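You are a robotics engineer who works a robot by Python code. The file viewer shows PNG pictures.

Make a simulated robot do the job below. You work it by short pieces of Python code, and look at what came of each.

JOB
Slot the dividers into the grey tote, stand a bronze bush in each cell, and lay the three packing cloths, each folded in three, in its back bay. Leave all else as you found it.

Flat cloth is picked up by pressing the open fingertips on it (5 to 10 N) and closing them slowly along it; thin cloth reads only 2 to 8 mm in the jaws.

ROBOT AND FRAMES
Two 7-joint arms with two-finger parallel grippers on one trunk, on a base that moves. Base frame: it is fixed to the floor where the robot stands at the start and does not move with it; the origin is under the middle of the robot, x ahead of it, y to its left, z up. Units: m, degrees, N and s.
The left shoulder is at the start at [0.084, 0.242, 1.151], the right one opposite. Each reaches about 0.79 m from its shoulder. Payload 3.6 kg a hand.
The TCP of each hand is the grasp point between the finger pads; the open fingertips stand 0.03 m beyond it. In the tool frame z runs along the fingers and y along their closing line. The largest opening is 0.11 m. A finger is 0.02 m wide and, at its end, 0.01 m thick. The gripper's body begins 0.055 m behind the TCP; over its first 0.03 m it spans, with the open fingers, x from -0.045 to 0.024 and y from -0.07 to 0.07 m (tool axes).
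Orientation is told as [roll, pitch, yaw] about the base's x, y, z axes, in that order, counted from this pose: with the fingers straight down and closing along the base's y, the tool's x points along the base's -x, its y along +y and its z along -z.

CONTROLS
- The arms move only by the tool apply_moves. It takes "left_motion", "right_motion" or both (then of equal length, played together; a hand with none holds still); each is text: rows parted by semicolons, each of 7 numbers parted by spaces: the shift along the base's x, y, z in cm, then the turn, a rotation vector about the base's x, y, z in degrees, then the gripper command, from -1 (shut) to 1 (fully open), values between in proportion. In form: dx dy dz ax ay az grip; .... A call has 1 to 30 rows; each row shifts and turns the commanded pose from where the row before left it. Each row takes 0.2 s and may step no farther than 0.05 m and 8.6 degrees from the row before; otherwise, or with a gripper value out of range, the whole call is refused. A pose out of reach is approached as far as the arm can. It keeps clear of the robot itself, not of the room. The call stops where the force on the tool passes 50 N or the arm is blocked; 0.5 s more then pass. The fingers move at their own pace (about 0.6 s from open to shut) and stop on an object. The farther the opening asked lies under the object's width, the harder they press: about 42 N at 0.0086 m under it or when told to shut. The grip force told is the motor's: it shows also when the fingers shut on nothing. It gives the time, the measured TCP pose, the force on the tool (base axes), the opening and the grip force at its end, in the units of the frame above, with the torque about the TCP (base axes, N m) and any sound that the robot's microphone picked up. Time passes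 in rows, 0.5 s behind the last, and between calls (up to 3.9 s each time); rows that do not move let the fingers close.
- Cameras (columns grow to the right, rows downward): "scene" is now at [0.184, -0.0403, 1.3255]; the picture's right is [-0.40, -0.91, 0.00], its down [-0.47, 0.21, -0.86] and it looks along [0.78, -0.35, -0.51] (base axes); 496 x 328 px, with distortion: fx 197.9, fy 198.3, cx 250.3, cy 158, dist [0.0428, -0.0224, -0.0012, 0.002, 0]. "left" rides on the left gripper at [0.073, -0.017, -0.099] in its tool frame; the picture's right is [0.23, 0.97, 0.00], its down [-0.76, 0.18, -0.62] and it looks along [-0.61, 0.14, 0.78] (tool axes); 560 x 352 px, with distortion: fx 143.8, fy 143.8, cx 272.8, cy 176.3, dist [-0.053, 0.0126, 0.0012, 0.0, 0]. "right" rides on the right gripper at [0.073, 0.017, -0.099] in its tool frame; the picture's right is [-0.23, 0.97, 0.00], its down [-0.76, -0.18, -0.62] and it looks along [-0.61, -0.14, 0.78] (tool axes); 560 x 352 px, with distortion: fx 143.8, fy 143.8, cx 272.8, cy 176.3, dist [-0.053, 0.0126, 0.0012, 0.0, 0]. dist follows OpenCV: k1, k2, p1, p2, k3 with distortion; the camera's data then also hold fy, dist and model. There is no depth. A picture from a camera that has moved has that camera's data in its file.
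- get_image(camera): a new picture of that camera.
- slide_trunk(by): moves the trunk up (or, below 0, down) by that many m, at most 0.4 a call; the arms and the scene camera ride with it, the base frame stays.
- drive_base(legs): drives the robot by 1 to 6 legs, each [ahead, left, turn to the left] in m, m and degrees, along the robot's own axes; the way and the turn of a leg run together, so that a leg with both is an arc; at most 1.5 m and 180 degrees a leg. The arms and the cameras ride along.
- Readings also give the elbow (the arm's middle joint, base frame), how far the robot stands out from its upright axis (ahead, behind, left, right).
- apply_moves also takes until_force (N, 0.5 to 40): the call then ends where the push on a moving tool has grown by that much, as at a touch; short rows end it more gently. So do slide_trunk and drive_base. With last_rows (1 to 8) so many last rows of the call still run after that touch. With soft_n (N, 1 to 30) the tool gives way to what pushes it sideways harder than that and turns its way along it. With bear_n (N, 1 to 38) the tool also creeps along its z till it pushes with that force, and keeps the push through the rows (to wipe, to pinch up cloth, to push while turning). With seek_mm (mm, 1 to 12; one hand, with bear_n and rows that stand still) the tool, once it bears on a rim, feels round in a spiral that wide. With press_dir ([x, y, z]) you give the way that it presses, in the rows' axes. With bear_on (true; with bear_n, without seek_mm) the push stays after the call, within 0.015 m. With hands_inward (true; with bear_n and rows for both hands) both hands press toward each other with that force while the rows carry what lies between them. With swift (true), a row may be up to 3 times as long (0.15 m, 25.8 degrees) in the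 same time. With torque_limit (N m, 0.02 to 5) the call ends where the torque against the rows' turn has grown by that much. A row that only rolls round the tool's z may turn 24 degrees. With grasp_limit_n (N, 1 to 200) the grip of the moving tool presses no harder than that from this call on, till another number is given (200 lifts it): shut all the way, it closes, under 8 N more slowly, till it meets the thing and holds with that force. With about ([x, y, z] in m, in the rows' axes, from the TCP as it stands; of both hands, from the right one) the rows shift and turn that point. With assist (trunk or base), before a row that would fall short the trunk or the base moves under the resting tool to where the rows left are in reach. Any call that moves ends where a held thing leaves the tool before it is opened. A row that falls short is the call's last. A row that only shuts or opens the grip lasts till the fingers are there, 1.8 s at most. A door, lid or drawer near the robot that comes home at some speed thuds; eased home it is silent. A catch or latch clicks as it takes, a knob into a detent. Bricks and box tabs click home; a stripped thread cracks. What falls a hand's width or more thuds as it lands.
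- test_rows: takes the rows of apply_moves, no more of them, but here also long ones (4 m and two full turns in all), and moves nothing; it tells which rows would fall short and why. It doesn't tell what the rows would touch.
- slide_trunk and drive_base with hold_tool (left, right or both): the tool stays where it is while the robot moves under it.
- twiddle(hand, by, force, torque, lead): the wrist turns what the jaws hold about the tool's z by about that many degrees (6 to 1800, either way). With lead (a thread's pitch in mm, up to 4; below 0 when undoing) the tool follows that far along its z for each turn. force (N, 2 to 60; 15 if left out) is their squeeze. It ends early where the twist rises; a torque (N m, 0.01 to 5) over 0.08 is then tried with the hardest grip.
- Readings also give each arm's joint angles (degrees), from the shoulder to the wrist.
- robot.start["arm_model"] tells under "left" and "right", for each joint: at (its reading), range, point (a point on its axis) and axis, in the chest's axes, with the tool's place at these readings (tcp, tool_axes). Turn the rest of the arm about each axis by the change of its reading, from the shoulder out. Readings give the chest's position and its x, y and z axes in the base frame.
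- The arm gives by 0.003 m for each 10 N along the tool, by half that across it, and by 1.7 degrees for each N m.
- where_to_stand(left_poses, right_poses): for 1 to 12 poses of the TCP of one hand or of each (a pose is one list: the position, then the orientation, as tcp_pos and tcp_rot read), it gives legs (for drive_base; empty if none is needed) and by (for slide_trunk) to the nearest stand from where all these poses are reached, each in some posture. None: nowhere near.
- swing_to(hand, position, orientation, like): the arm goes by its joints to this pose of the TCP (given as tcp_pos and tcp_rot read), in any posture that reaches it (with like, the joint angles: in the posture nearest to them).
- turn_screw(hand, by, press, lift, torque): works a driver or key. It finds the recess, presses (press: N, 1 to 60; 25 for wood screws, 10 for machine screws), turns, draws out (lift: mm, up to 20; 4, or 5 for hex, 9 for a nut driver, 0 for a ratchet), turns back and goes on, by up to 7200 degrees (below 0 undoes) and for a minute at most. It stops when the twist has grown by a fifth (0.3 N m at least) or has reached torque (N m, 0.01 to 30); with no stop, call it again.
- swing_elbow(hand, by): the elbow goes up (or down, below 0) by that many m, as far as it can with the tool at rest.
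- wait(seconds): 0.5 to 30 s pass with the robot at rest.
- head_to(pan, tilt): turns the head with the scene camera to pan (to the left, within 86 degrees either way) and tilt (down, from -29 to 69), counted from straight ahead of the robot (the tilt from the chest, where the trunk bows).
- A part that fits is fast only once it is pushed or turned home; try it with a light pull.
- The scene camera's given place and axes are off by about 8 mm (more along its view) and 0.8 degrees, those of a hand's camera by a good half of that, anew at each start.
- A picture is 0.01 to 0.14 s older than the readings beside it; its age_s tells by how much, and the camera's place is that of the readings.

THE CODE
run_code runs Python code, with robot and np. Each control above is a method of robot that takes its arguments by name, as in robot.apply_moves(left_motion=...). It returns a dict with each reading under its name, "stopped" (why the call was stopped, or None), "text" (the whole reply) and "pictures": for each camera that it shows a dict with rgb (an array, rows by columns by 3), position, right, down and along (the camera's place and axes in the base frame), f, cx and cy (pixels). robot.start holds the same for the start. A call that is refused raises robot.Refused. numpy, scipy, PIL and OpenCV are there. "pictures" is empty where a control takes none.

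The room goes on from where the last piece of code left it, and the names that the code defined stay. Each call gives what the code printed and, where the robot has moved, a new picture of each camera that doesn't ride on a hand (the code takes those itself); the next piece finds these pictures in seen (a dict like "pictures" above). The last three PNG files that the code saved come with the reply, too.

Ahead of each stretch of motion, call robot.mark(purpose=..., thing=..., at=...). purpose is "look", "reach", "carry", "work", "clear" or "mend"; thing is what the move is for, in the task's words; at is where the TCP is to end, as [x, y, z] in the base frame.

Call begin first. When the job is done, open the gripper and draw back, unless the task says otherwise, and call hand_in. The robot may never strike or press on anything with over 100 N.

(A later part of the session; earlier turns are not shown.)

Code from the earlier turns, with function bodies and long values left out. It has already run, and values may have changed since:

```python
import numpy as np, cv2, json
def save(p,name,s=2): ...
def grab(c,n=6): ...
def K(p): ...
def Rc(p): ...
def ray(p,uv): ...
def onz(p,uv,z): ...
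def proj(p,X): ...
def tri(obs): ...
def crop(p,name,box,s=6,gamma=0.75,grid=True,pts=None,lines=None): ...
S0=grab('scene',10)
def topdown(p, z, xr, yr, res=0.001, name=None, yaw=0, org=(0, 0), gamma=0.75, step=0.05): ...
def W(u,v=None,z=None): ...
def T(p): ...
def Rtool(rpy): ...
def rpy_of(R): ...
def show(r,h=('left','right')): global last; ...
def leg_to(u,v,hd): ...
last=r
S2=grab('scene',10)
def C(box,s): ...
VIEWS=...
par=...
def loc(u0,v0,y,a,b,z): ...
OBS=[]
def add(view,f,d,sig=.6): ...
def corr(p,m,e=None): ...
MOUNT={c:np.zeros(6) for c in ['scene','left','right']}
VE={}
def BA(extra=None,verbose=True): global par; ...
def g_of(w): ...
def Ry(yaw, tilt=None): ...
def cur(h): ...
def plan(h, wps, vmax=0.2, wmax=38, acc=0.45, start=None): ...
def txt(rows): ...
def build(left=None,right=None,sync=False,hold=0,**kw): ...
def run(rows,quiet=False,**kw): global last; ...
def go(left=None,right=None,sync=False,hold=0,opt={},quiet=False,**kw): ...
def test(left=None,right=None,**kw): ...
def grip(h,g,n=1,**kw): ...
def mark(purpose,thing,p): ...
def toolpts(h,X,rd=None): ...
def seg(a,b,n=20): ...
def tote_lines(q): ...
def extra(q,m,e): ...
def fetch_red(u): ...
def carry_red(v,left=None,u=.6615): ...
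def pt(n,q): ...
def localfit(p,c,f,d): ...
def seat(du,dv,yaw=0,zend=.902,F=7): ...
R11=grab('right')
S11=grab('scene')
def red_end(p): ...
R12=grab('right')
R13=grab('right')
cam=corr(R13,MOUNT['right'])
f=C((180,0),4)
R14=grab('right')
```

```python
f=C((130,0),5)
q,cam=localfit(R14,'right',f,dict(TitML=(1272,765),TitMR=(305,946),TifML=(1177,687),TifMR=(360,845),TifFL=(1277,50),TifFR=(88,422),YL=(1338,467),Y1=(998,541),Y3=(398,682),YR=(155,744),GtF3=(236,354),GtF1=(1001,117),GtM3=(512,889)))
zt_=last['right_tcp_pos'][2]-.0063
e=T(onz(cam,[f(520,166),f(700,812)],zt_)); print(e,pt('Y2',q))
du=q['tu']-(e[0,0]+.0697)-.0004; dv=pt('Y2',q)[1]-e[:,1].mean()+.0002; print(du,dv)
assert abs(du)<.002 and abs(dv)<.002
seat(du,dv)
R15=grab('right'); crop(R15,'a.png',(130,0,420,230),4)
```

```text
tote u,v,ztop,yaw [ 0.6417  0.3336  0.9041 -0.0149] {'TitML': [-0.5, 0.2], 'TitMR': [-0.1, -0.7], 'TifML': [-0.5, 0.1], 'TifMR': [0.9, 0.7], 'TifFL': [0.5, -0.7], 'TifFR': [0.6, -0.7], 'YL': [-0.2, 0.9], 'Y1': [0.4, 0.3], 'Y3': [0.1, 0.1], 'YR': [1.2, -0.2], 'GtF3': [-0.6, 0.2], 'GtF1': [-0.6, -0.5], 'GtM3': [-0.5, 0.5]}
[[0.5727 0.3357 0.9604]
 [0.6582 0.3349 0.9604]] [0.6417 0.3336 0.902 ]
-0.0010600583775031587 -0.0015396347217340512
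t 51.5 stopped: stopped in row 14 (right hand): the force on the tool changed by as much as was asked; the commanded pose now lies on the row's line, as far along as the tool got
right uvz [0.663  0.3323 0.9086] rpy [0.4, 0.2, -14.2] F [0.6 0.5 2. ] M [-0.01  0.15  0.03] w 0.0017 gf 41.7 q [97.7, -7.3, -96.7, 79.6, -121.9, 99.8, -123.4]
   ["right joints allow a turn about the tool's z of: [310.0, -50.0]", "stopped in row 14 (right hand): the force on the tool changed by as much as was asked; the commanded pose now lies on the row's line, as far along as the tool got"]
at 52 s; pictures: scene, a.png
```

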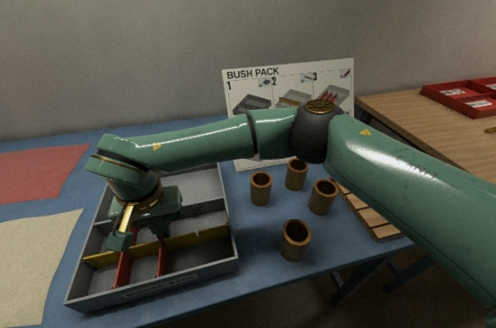

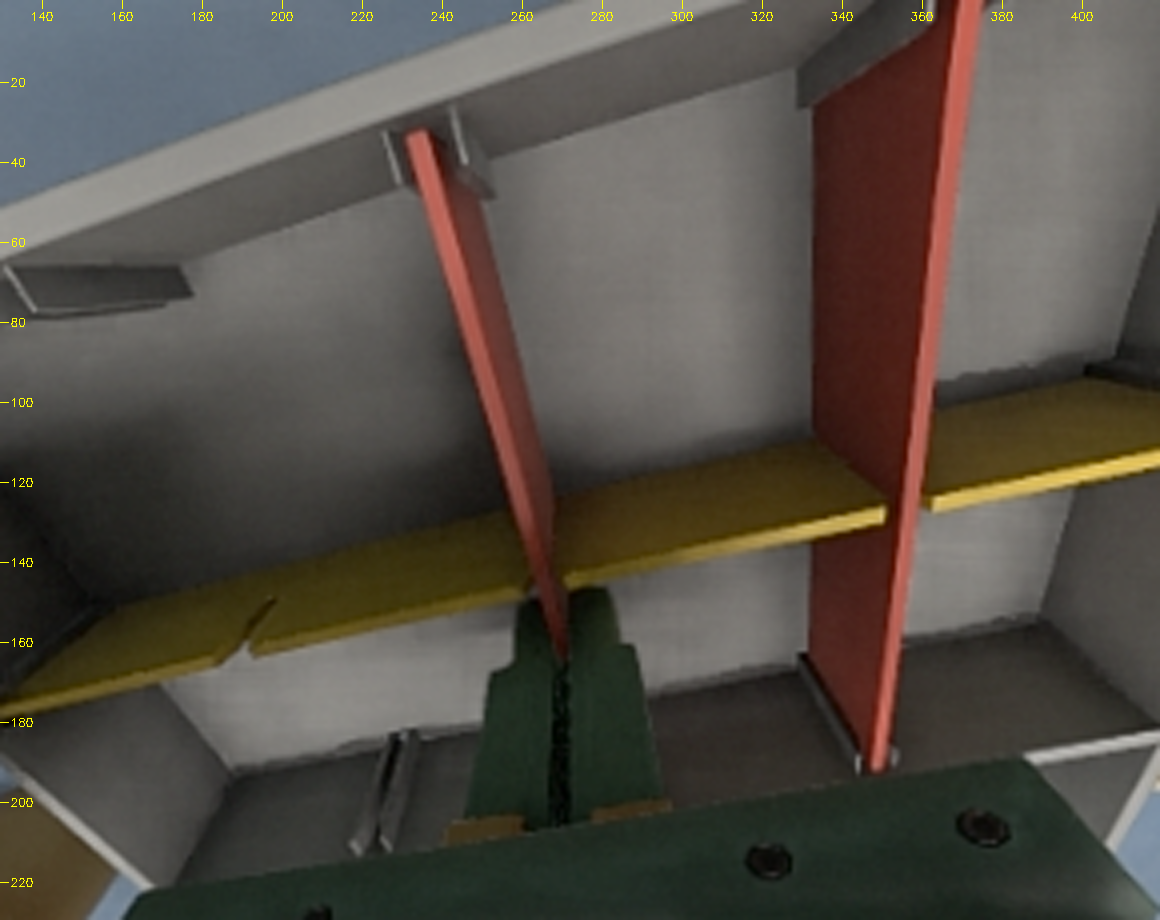

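```python
mark('clear','red divider',(.663,.3323,.99))
grip('right',g_of(.022),quiet=True)
fetch_red(.7189)
grip('right',-1)
R16=grab('right'); crop(R16,'b.png',(130,0,480,230),3)
assert .001<last['right_gripper_width']<.003
carry_red(.2608,u=.6628)
R17=grab('right'); crop(R17,'a.png',(130,0,420,230),5)
```

```text
t 56.6 stopped: None
right uvz [ 0.7181 -0.2048  0.9117] rpy [-0.1, -0.1, -104.2] F [-0.3  0.1 -0.3] M [-0.01 -0.04  0.01] w 0.0248 gf 0.1 q [97.5, 70.1, -95.5, 96.2, -122.1, 98.8, -93.8]
   ["right joints allow a turn about the tool's z of: [270.0, -80.0]"]
t 57.1 stopped: None
right uvz [ 0.7185 -0.2048  0.9113] rpy [-0.1, -0.1, -104.7] F [-0.   0.1 -0.1] M [-0.01 -0.01  0.  ] w 0.0017 gf 42.5 q [97.4, 70.0, -95.5, 96.1, -122.1, 98.7, -93.3]
   ["right joints allow a turn about the tool's z of: [270.0, -80.0]"]
t 61.7 stopped: None
right uvz [0.6624 0.2613 0.9678] rpy [0.2, 0.2, -14.2] F [-0.   0.1 -0.3] M [-0.02 -0.    0.01] w 0.0017 gf 41.9 q [105.0, 6.2, -94.2, 95.2, -117.8, 103.6, -123.6]
   ["right joints allow a turn about the tool's z of: [320.0, -50.0]"]
at 62 s; pictures: scene, b.png, a.png
```

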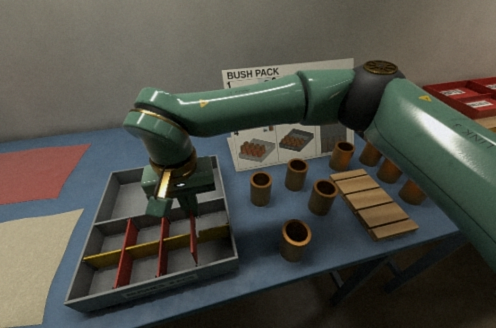

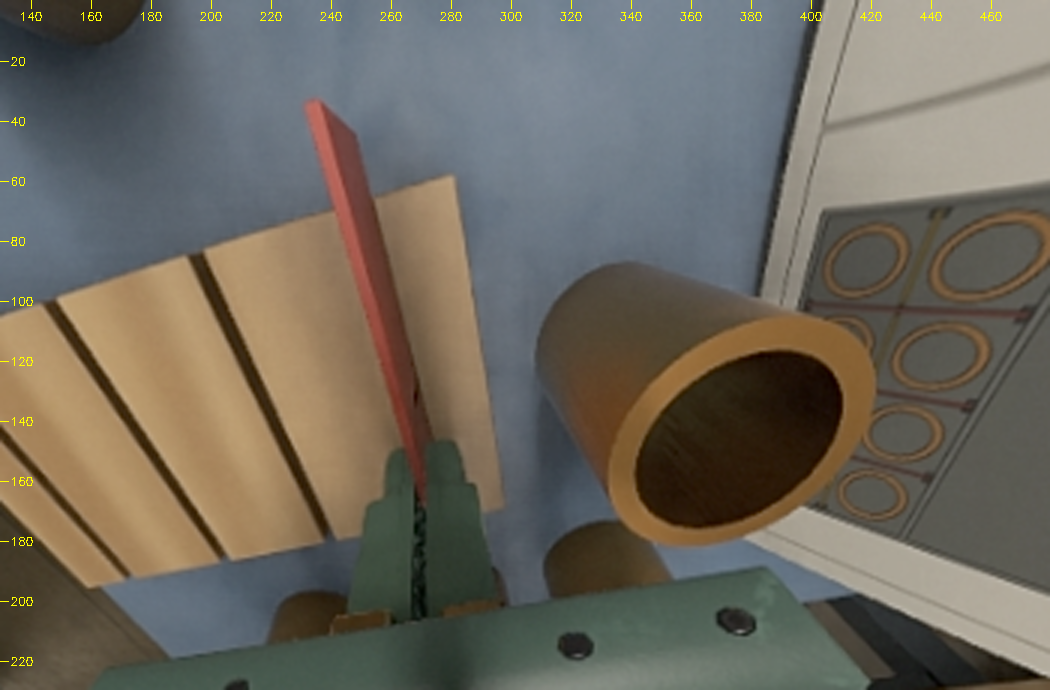

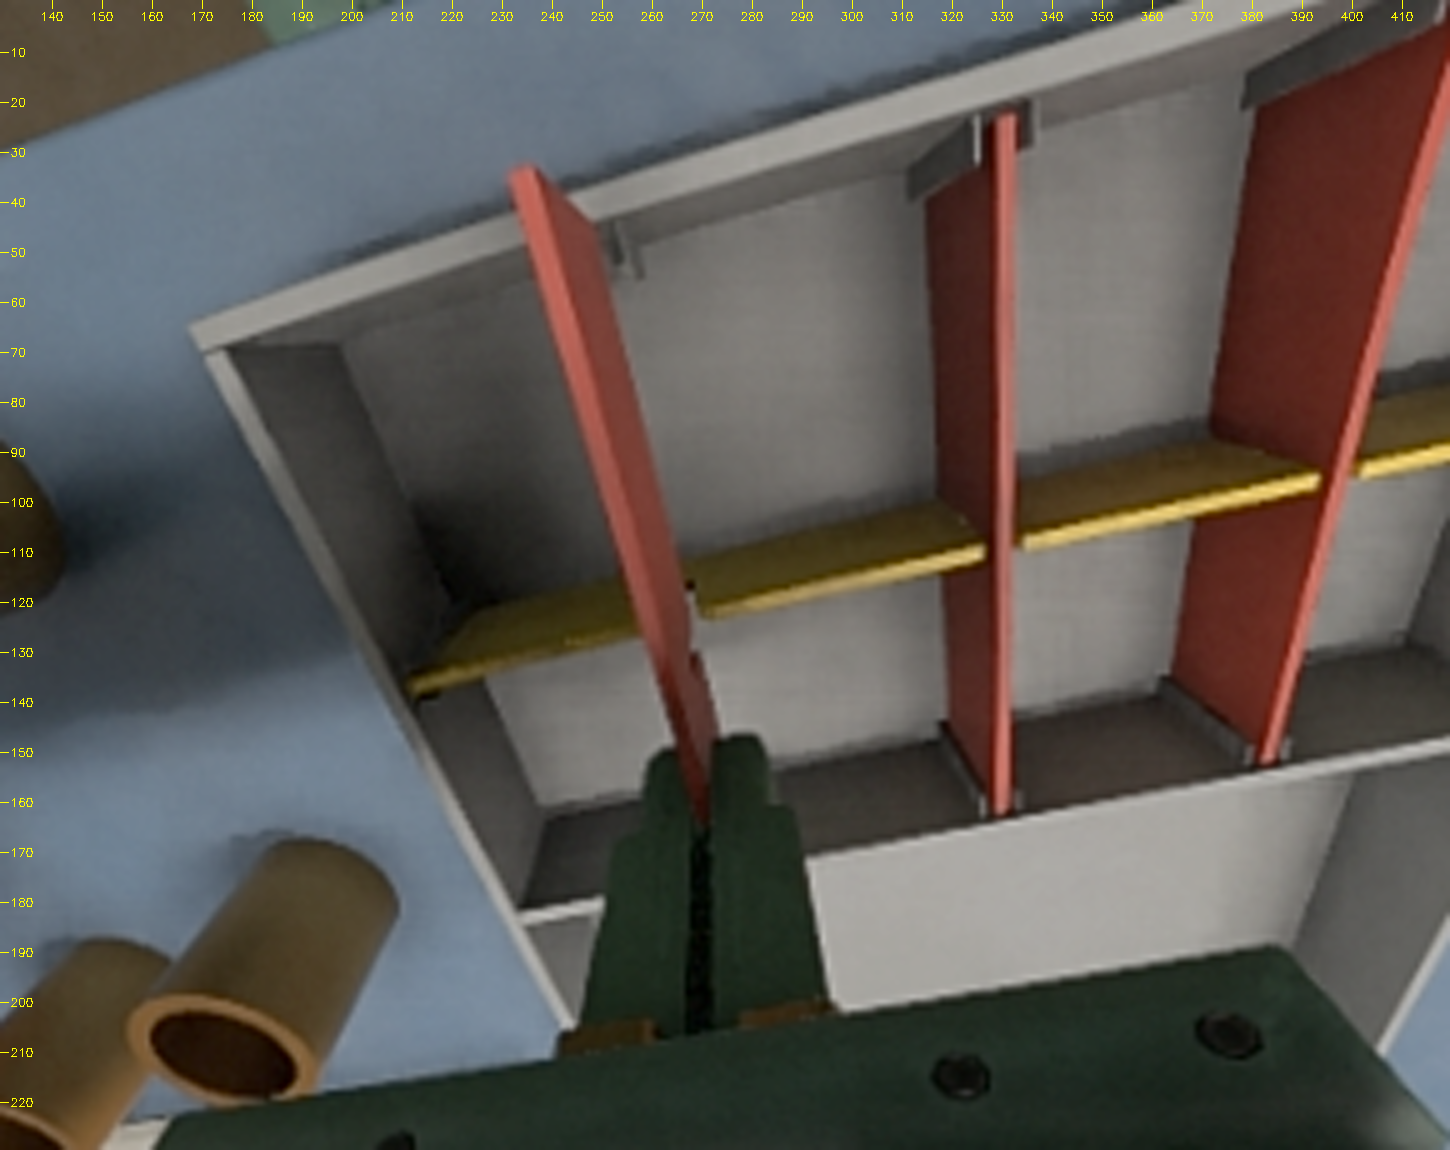

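```python
f=C((130,0),5)
q,cam=localfit(R17,'right',f,dict(TitFR=(222,349),TotFR=(188,328),TitMR=(520,909),TifMR=(543,807),TifFR=(341,345),Y1=(1340,476),Y2=(1003,546),YR=(409,689),GtF2=(1006,131),GtM2=(1001,802),GtM1=(1268,751),TifML=(1412,645)))
zt_=last['right_tcp_pos'][2]-.0063
e=T(onz(cam,[f(521,170),f(700,812)],zt_)); print(e,pt('Y3',q))
du=q['tu']-(e[0,0]+.0697)-.0004; dv=pt('Y3',q)[1]-e[:,1].mean()+.0002; print(du,dv)
assert abs(du)<.002 and abs(dv)<.002
seat(du,dv)
R18=grab('right'); crop(R18,'a.png',(130,0,480,230),4)
```

```text
tote u,v,ztop,yaw [0.6414 0.333  0.9051 0.1905] {'TitFR': [1.1, 0.1], 'TotFR': [0.2, -0.2], 'TitMR': [-0.5, -0.0], 'TifMR': [0.9, 1.9], 'TifFR': [-0.4, -0.2], 'Y1': [0.8, -0.3], 'Y2': [-0.1, 0.4], 'YR': [0.3, -0.2], 'GtF2': [-1.2, -0.9], 'GtM2': [-0.2, 0.5], 'GtM1': [0.1, 0.6], 'TifML': [-1.0, -0.0]}
[[0.5714 0.2631 0.9615]
 [0.6565 0.2624 0.9615]] [0.6417 0.262  0.9029]
-3.819235329798298e-05 -0.0005261241480090441
t 65.1 stopped: stopped in row 14 (right hand): the force on the tool changed by as much as was asked; the commanded pose now lies on the row's line, as far along as the tool got
right uvz [0.6627 0.2612 0.9086] rpy [-0.1, 0.2, -14.1] F [-0.2  2.5  2.1] M [-0.01  0.01  0.  ] w 0.0017 gf 42.2 q [98.3, 5.7, -97.5, 94.1, -122.7, 99.2, -121.6]
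   ["right joints allow a turn about the tool's z of: [310.0, -50.0]", "stopped in row 14 (right hand): the force on the tool changed by as much as was asked; the commanded pose now lies on the row's line, as far along as the tool got"]
at 65 s; pictures: scene, a.png
```

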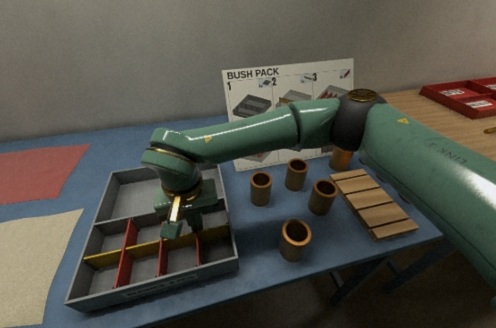

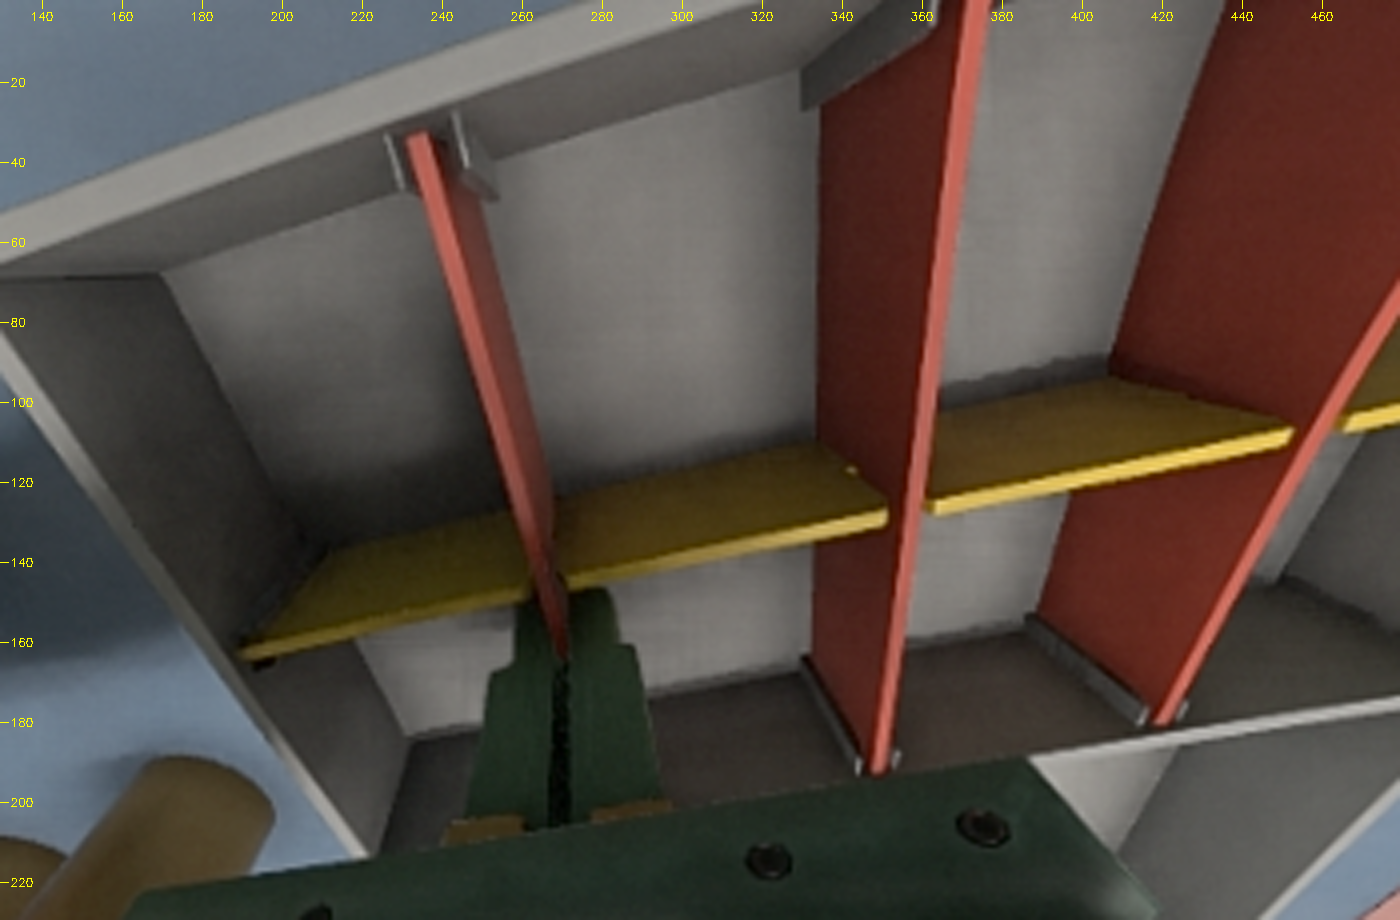

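```python
def circle(P):
    A=np.c_[2*P[:,:2],np.ones(len(P))]; s=np.linalg.lstsq(A,(P[:,:2]**2).sum(1),rcond=None)[0]
    return s[:2],np.sqrt(s[2]+s[0]**2+s[1]**2)
cam=corr(R16,MOUNT['right']); f=C((130,0),3)
print('b5 outer',circle(T(onz(cam,[f(*x) for x in [(876,385),(800,314),(690,350),(608,480),(690,546),(810,492)]],.9272))))
print('b5 inner',circle(T(onz(cam,[f(*x) for x in [(842,400),(785,350),(636,470),(700,527)]],.9272))))
c0,c2=corr(S0,MOUNT['scene']),corr(S2,MOUNT['scene'])
print('card',T(tri([(c0,(185,101.8)),(c2,(221.5,69.3))])[0]),T(tri([(c0,(289,97.5)),(c2,(353.7,57.5))])[0]),T(onz(c2,(236,171),.8483)),T(onz(c0,(294,169.5),.8483)))
B={i:np.array([par['b%du'%i]-.0012,par['b%dv'%i]]) for i in range(1,9)}
ZP=.937; ZC=1.04
def cell(row,col): return np.array([.6403+(.036 if row else -.036),.3328+.071*(1.5-col)])
def wp_fetch(h,i,yaw,z=ZP):
    p,_=cur(h)
    return [dict(p=(p[0],p[1],max(p[2],1.0)+1e-4),r=.03,v=.15),dict(p=(*B[i],1.005),R=Ry(yaw),g=g_of(.078),r=.03),dict(p=(*B[i],z),v=.12)]
test(left=wp_fetch('left',2,-45),right=wp_fetch('right',8,-45,1.0),vmax=.22)
test(right=wp_fetch('right',6,-45),vmax=.22)
test(right=wp_fetch('right',6,-135),vmax=.22)
```

```text
b5 outer (array([ 0.7919, -0.1902]), np.float64(0.02776630995918438))
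b5 inner (array([ 0.7924, -0.1906]), np.float64(0.021736384693561882))
card [0.9882 0.1328 1.1127] [ 0.9864 -0.2863  1.1116] [[0.8473 0.1339 0.8483]] [[ 0.8414 -0.2862  0.8483]]
rows {'left': 18, 'right': 18}
every row is in reach
rows {'right': 21}
every row is in reach
rows {'right': 26}
every row is in reach
at 65 s; pictures: scene
```

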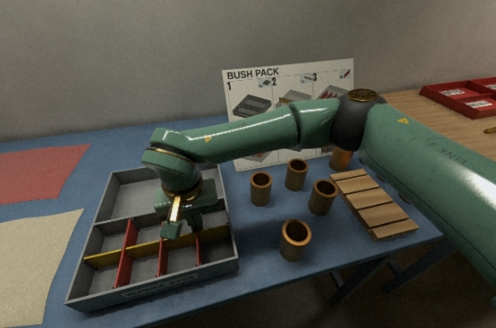

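```python
mark('clear','red divider',(.6627,.2612,1.0))
grip('right',g_of(.022),quiet=True)
mark('reach','bronze bush',(*B[2],ZP))
wr=wp_fetch('right',8,-45,1.0)[:2]; 
wl=[dict(p=(*B[2],1.01),R=Ry(-45),g=g_of(.08),r=.03),dict(p=(*B[2],.975),v=.12)]
go(left=wl,right=wr,vmax=.22)
L20=grab('left'); R20=grab('right'); S20=grab('scene')
crop(L20,'a.png',(130,0,430,230),4); crop(R20,'b.png',(130,0,480,230),4); crop(S20,'c.png',(40,130,280,328),5)
```

```text
t 69.8 stopped: None
left uvz [0.7239 0.0902 0.9741] rpy [0.1, 0.1, -59.0] F [ 0.  -0.2  0. ] M [ 0.03  0.02 -0.01] w 0.0789 gf 0.3 q [98.4, -14.5, -84.5, 58.4, 123.8, -115.7, 66.1]
right uvz [ 0.6274 -0.3122  1.0052] rpy [0.2, -0.1, -58.9] F [-0.1  0.3  0.1] M [-0.05 -0.01  0.  ] w 0.0775 gf 0.0 q [115.1, 91.0, -96.7, 101.1, -130.1, 121.0, -166.3]
   ["left joints allow a turn about the tool's z of: [250.0, -130.0]", "right joints allow a turn about the tool's z of: [330.0, 0.0]"]
at 70 s; pictures: scene, a.png, b.png, c.png
```

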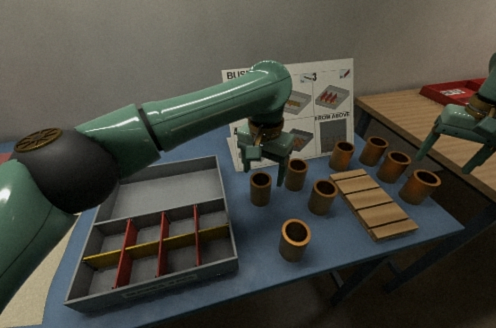

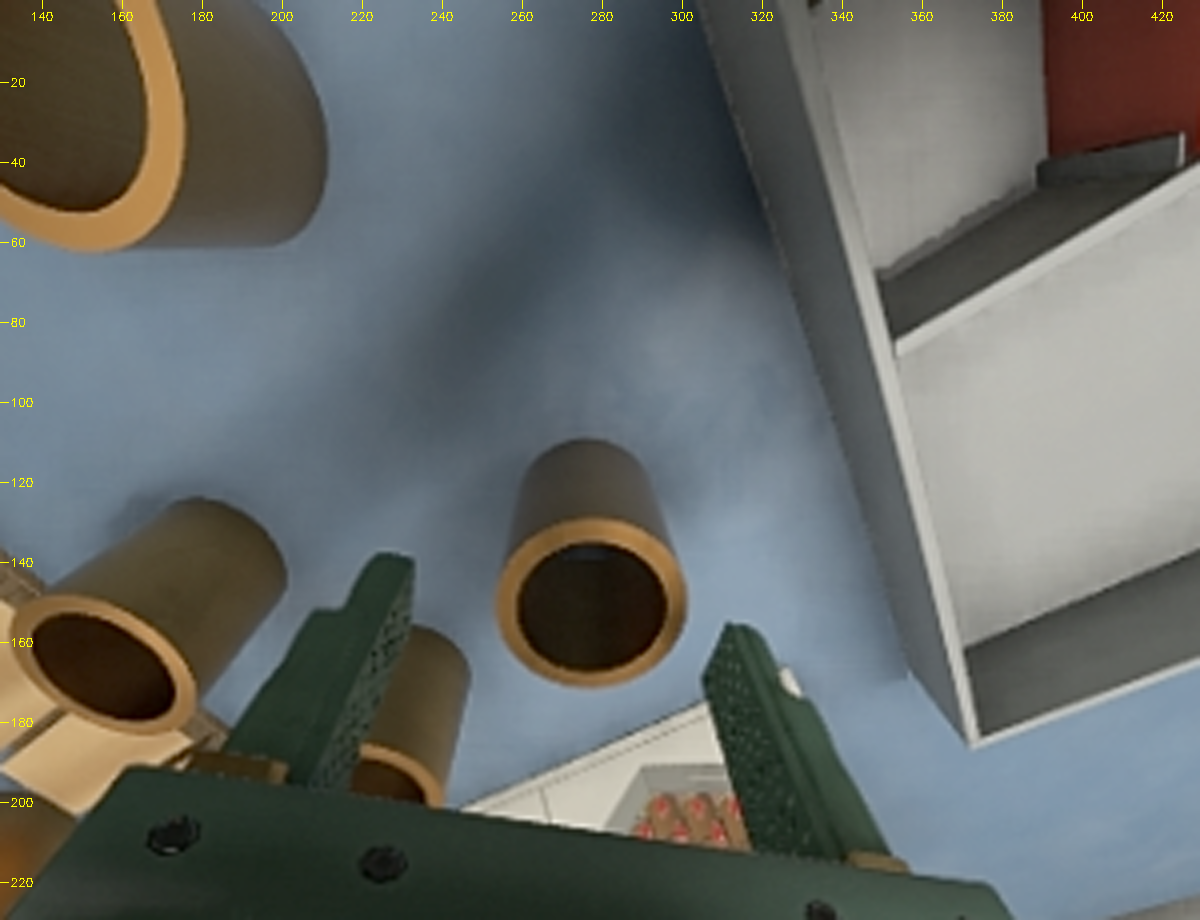

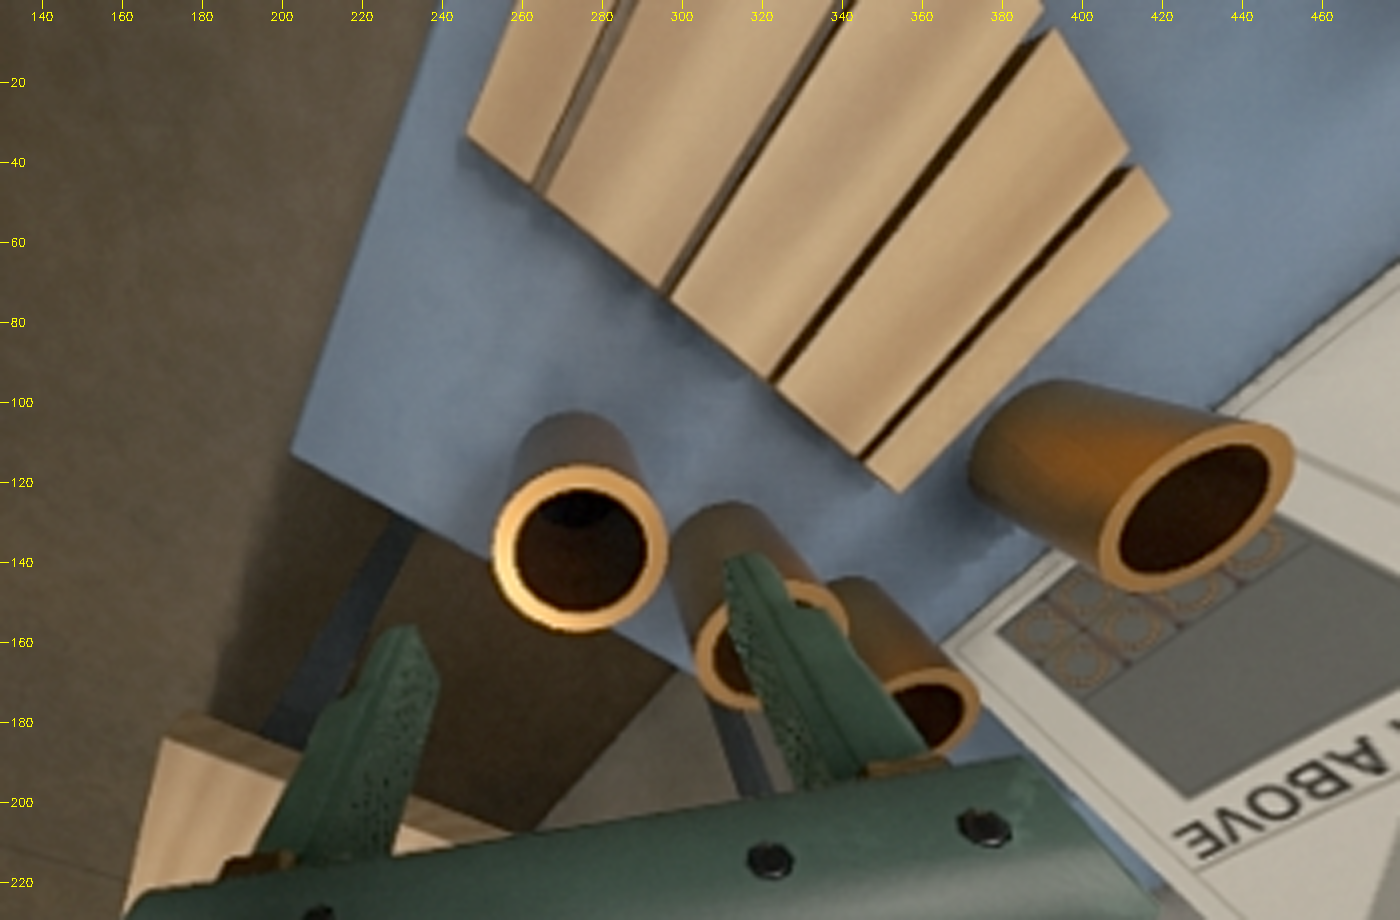

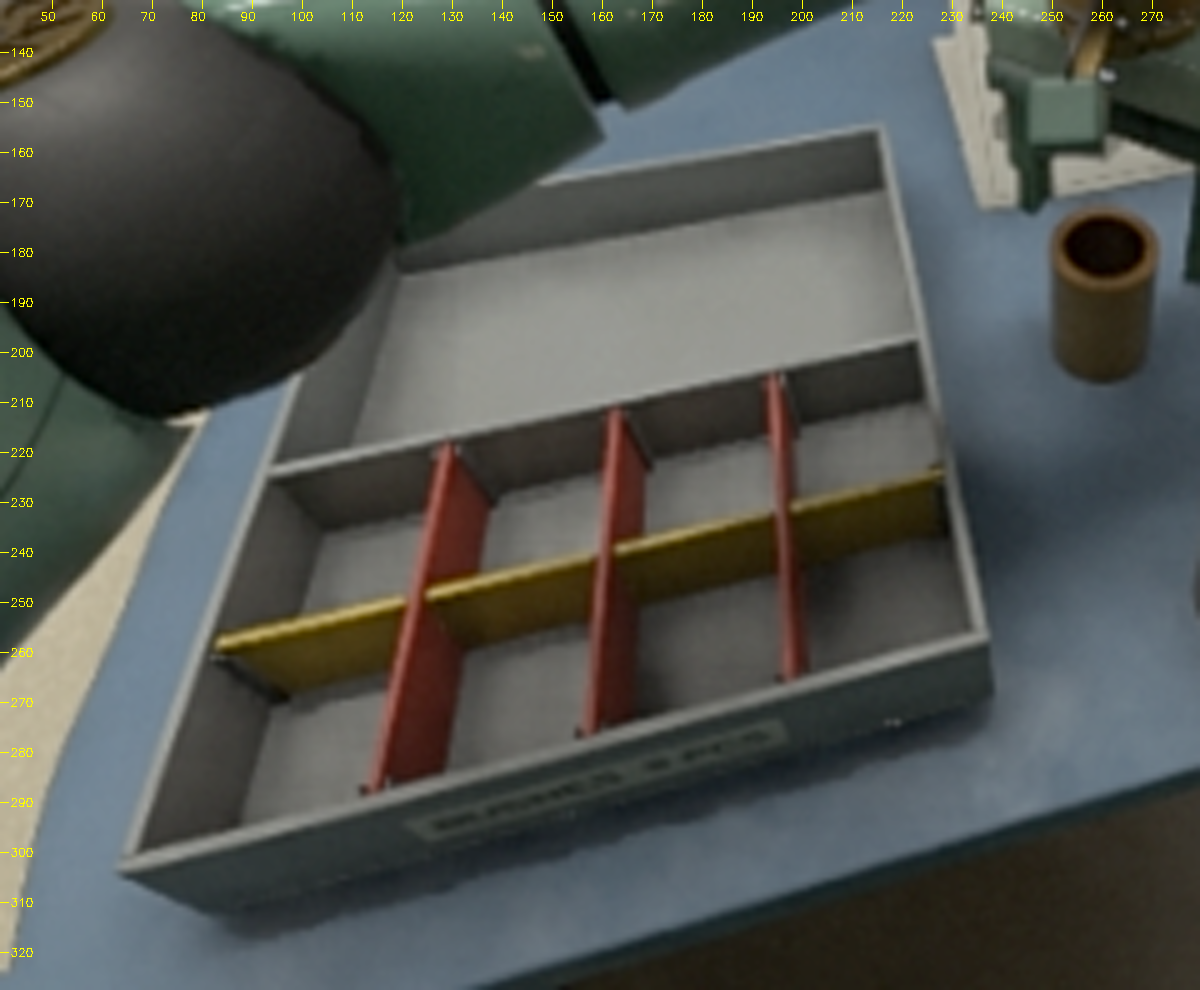

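```python
from scipy.ndimage import map_coordinates
def findbush(cam,c0,z=.9272,rad=.0217,rng=.008):
    im=cam['rgb'].astype(float); val=im[...,0]*1.0+im[...,1]*.3-im[...,2]*.8
    th=np.linspace(0,2*np.pi,48,endpoint=False); D=np.c_[np.cos(th),np.sin(th)]
    def S(c,r):
        uv=proj(cam,W(np.c_[c+r*D,np.full(48,z)])); return map_coordinates(val,[uv[:,1],uv[:,0]],order=1,mode='nearest')
    def sc(c): return np.minimum(S(c,rad+.003)-S(c,rad-.002),70).mean()+.5*np.minimum(S(c,rad+.004)-S(c,rad+.008),70).mean()
    best=max(((sc(np.array(c0)+[a,b]),a,b) for a in np.arange(-rng,rng+1e-6,.001) for b in np.arange(-rng,rng+1e-6,.001)))
    c=np.array(c0)+best[1:]
    best=max(((sc(c+[a,b]),a,b) for a in np.arange(-.001,.0011,.00025) for b in np.arange(-.001,.0011,.00025)))
    return c+best[1:],round(best[0],1)
cl=corr(L20,MOUNT['left']); cr=corr(R20,MOUNT['right'])
for i in (2,4): print('L',i,findbush(cl,B[i]),B[i])
for i in (8,5,7,6): print('R',i,findbush(cr,B[i]),B[i])
f=C((130,0),4); print('tote corners',T(onz(cl,[f(897,343),f(972,747)],.9028)),pt('TitMR',par),pt('TotBR',par))
w=.0789/2; F=[(x,y,.03) for x in(.01,-.01) for y in (w,-w,w+.01,-w-.01)]
crop(L20,'a.png',(195,100,345,200),8,pts=proj(cl,toolpts('left',F)))
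w=.0775/2; F=[(x,y,.03) for x in(.01,-.01) for y in (w,-w,w+.01,-w-.01)]
crop(R20,'b.png',(195,100,345,200),8,pts=proj(cr,toolpts('right',F)))
```

```text
L 2 (array([0.729 , 0.0951]), np.float64(95.7)) [0.725  0.0913]
L 4 (array([ 0.6654, -0.0471]), np.float64(78.0)) [ 0.6601 -0.0519]
R 8 (array([ 0.6341, -0.3121]), np.float64(105.0)) [ 0.6271 -0.3111]
R 5 (array([ 0.7929, -0.1915]), np.float64(90.9)) [ 0.7877 -0.1915]
R 7 (array([ 0.7126, -0.3052]), np.float64(55.6)) [ 0.7066 -0.3042]
R 6 (array([ 0.7885, -0.3004]), np.float64(43.8)) [ 0.7832 -0.2992]
tote corners [[0.715  0.1969 0.9028]
 [0.8794 0.1908 0.9028]] [0.7116 0.191  0.9037] [0.8791 0.1858 0.9037]
at 70 s; pictures: a.png, b.png
```

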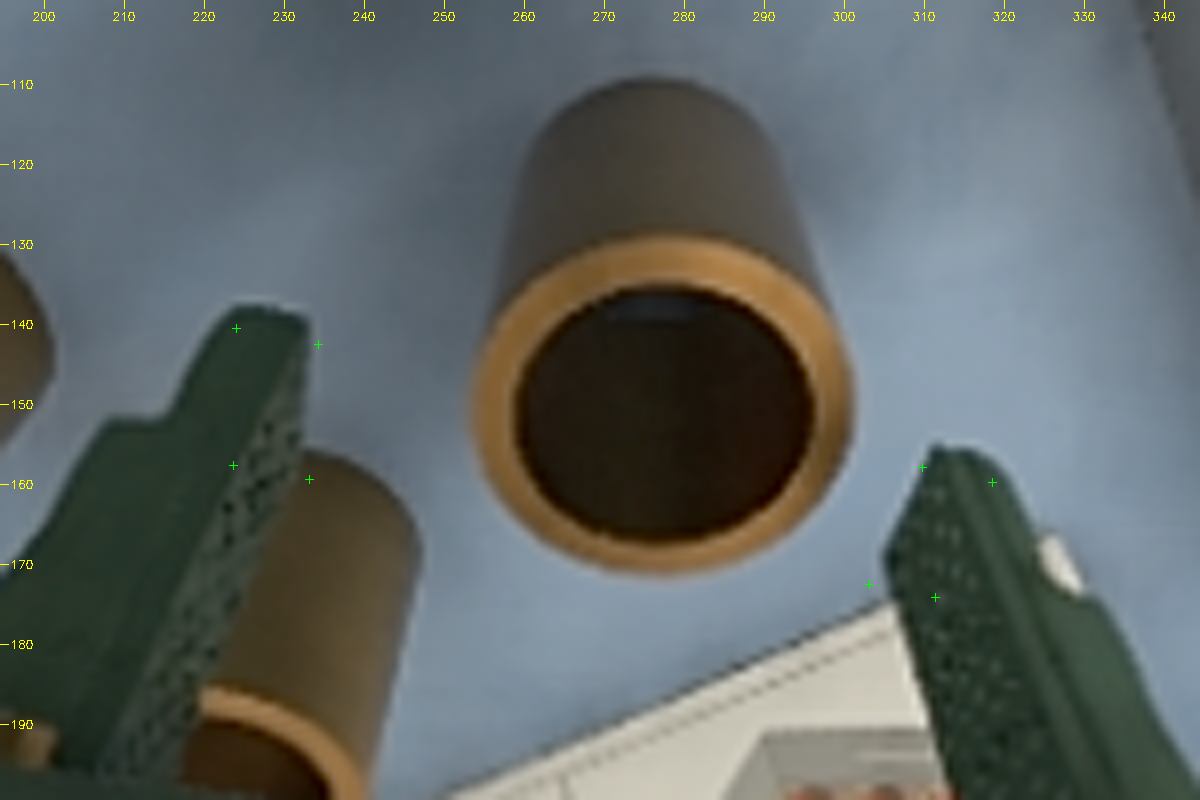

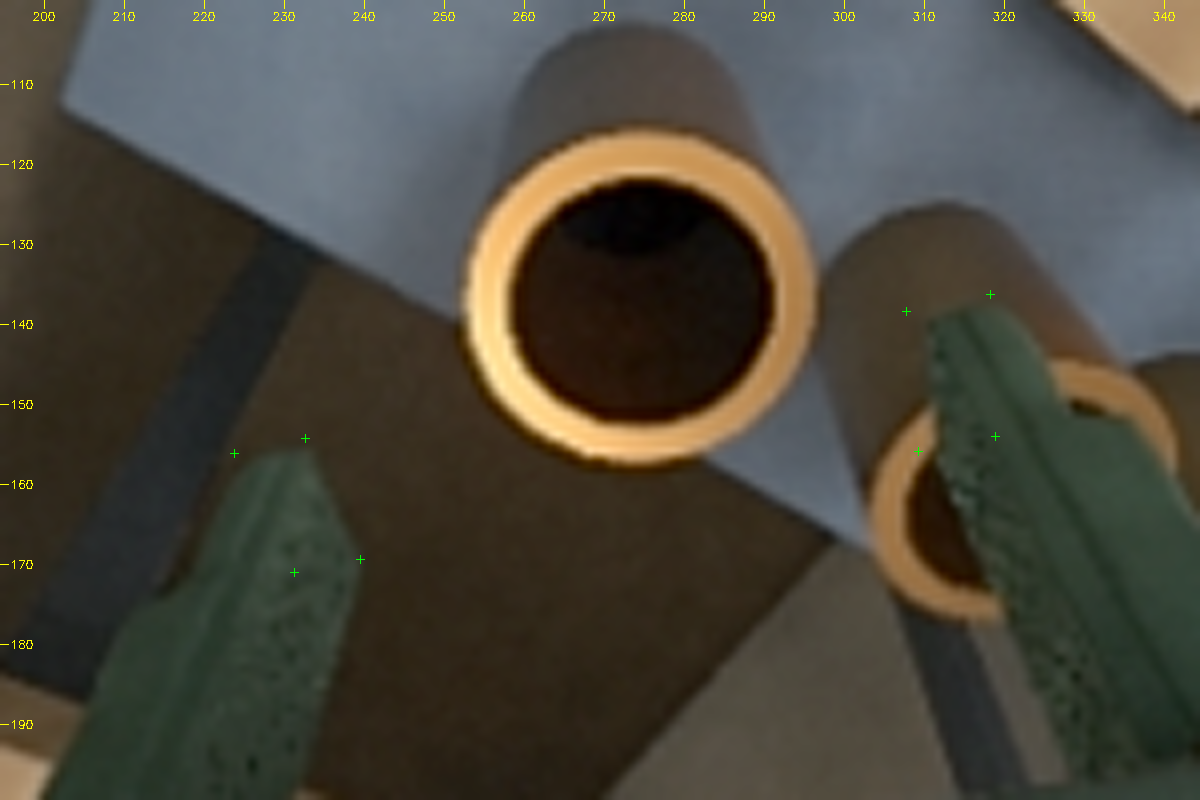

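```python
rd20=last
f8=C((195,100),8)
FING=[('left',L20,rd20,.0789,[((.01,-1),f8(309,317)),((.01,1),f8(934,444)),((-.01,1),f8(884,563))]),
      ('right',R20,rd20,.0775,[((.01,-1),f8(309,447)),((.01,1),f8(927,319)),((-.01,-1),f8(358,563))])]
VIEWS.update(L20=(L20,'left'),R20=(R20,'right'))
for v,cam,ids in(('L20',cl,(2,4)),('R20',cr,(8,5))):
    for i in ids: OBS.append((v,'b%d'%i,proj(cam,W(*findbush(cam,B[i])[0],.9272))[0],.6 if i!=4 else 2))
add('L20',C((130,0),4),dict(TitMR=(897,343),TotBR=(972,747),TifMR=(878,280)),1)
add('R20',C((130,0),4),dict(tc=(291,453)),.7)
extra0=extra
def extra(q,m,e):
    res=[extra0(q,m,e)]
    for h,p,rd,w,o in FING:
        cam=corr(p,m[h]); X=[(x*.92,s*(w/2+.001),.0295) for (x,s),_ in o]
        res.append(((proj(cam,toolpts(h,X,rd))-np.array([u for _,u in o]))/.6).ravel())
    return np.concatenate(res)
BA(extra,False); print(MOUNT,{k:VE[k].round(1) for k in VE},extra(par,MOUNT,VE).round(1))
print({k:round(float(par[k]),4) for k in ['zt','tu','tv','ty','ztop','zfl','bz','bd','hw']})
cl=corr(L20,MOUNT['left']); cr=corr(R20,MOUNT['right'])
BL={i:findbush(cl,B[i])[0] for i in (2,)}; BR={i:findbush(cr,B[i],rng=.01)[0] for i in (8,5,7,6)}
print(BL,BR,{i:(round(par['b%du'%i],4),round(par['b%dv'%i],4)) for i in range(1,9)})
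```

```text
{'scene': array([-6.2525,  7.1341, -0.6816, -0.232 ,  0.0615,  0.009 ]), 'left': array([ 1.0573, -0.7724, -2.9275,  0.571 ,  0.3361, -0.2237]), 'right': array([-0.0175,  1.4976, -1.252 ,  0.1915, -0.1259, -0.0519])} {'S0': array([-0.2,  0.1,  0.1, -0. ,  0. , -0. ]), 'S1': array([-0.,  0., -0., -0., -0.,  0.]), 'S2': array([ 0.1,  0.1, -0.2,  0. , -0. , -0. ]), 'L0': array([-1.6, -0.3,  0.9, -0.2, -0. ,  0.2]), 'L2': array([-2.7,  1.5,  0. ,  0.1, -0. ,  0.1]), 'R0': array([ 1.6, -0.2,  1.3,  0.1,  0.2, -0.1]), 'R2': array([ 0.9, -0.5,  0.4,  0.1,  0.3, -0.1]), 'R3': array([ 3.1, -0.6,  1.4,  0.1,  0.1, -0.2]), 'R5': array([ 4. , -1. , -0.8, -0.1,  0.3,  0.1]), 'L5': array([-1. ,  0.5, -1.1,  0. , -0. , -0. ]), 'S5': array([ 0.,  0., -0.,  0., -0.,  0.]), 'L20': array([-2.6, -1.3, -0.8,  0.3,  0. ,  0. ]), 'R20': array([-0.4,  0.8, -0.4, -0.1,  0.1,  0.1])} [-0.4 -0.1 -0.2  0.1  0.   0.7  0.1  0.9  0.1 -0.9 -0.4  0.4 -0.9  0.   0.1 -0.6]
{'zt': 0.8491, 'tu': 0.6439, 'tv': 0.3334, 'ty': -0.1924, 'ztop': 0.9041, 'zfl': 0.8539, 'bz': 0.9283, 'bd': 0.1579, 'hw': 0.1414}
{2: array([0.7323, 0.0923])} {8: array([ 0.6331, -0.3123]), 5: array([ 0.7924, -0.1918]), 7: array([ 0.7116, -0.3055]), 6: array([ 0.7875, -0.3009])} {1: (np.float64(0.5768), np.float64(0.0642)), 2: (np.float64(0.7293), np.float64(0.0907)), 3: (np.float64(0.7531), np.float64(-0.0215)), 4: (np.float64(0.6642), np.float64(-0.0519)), 5: (np.float64(0.7907), np.float64(-0.1918)), 6: (np.float64(0.7867), np.float64(-0.2999)), 7: (np.float64(0.7099), np.float64(-0.3049)), 8: (np.float64(0.6319), np.float64(-0.311))}
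at 70 s; pictures: none, as the robot has not moved
```

```python
def cellm(row,col): return loc(par['tu'],par['tv'],par['ty'],.0361*(1 if row else -1),.0711*(1.5-col),0)[:2]
B[2]=BL[2]
mark('reach','bronze bush',(*B[2],ZP))
go(left=[dict(p=(*B[2],.962),r=.01),dict(p=(*B[2],ZP))],vmax=.12,quiet=True)
grip('left',-1)
L21=grab('left'); print(findbush(corr(L21,MOUNT['left']),B[2],rng=.005))
c=cellm(1,0)+[.001,0]
mark('carry','bronze bush',(*c,.942))
go(left=[dict(p=(*B[2],1.03),r=.04,v=.13),dict(p=(*c,1.03),r=.025),dict(p=(*c,1.003),v=.1)])
L22=grab('left'); S22=grab('scene')
crop(L21,'a.png',(130,0,430,230),3); crop(L22,'b.png',(130,0,430,230),5); crop(S22,'c.png',(20,130,280,328),4)
```

```text
t 71.7 stopped: None
left uvz [0.7327 0.093  0.9377] rpy [0.2, 0.2, -59.0] F [-1.7  1.2  1.1] M [ 0.02 -0.    0.  ] w 0.0554 gf 42.3 q [94.2, -15.1, -85.4, 55.4, 118.4, -112.3, 61.8]
   ["left joints allow a turn about the tool's z of: [240.0, -130.0]"]
(array([0.733 , 0.0923]), np.float64(80.4))
t 75.2 stopped: None
left uvz [0.682  0.4399 1.0026] rpy [0.0, 0.1, -59.0] F [ 0.1 -0.5 -6.7] M [ 0.04  0.04 -0.01] w 0.0554 gf 42.4 q [95.6, 50.2, -76.5, 115.3, 135.4, -124.9, 63.7]
   ["left joints allow a turn about the tool's z of: [260.0, -140.0]"]
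at 75 s; pictures: scene, a.png, b.png, c.png
```

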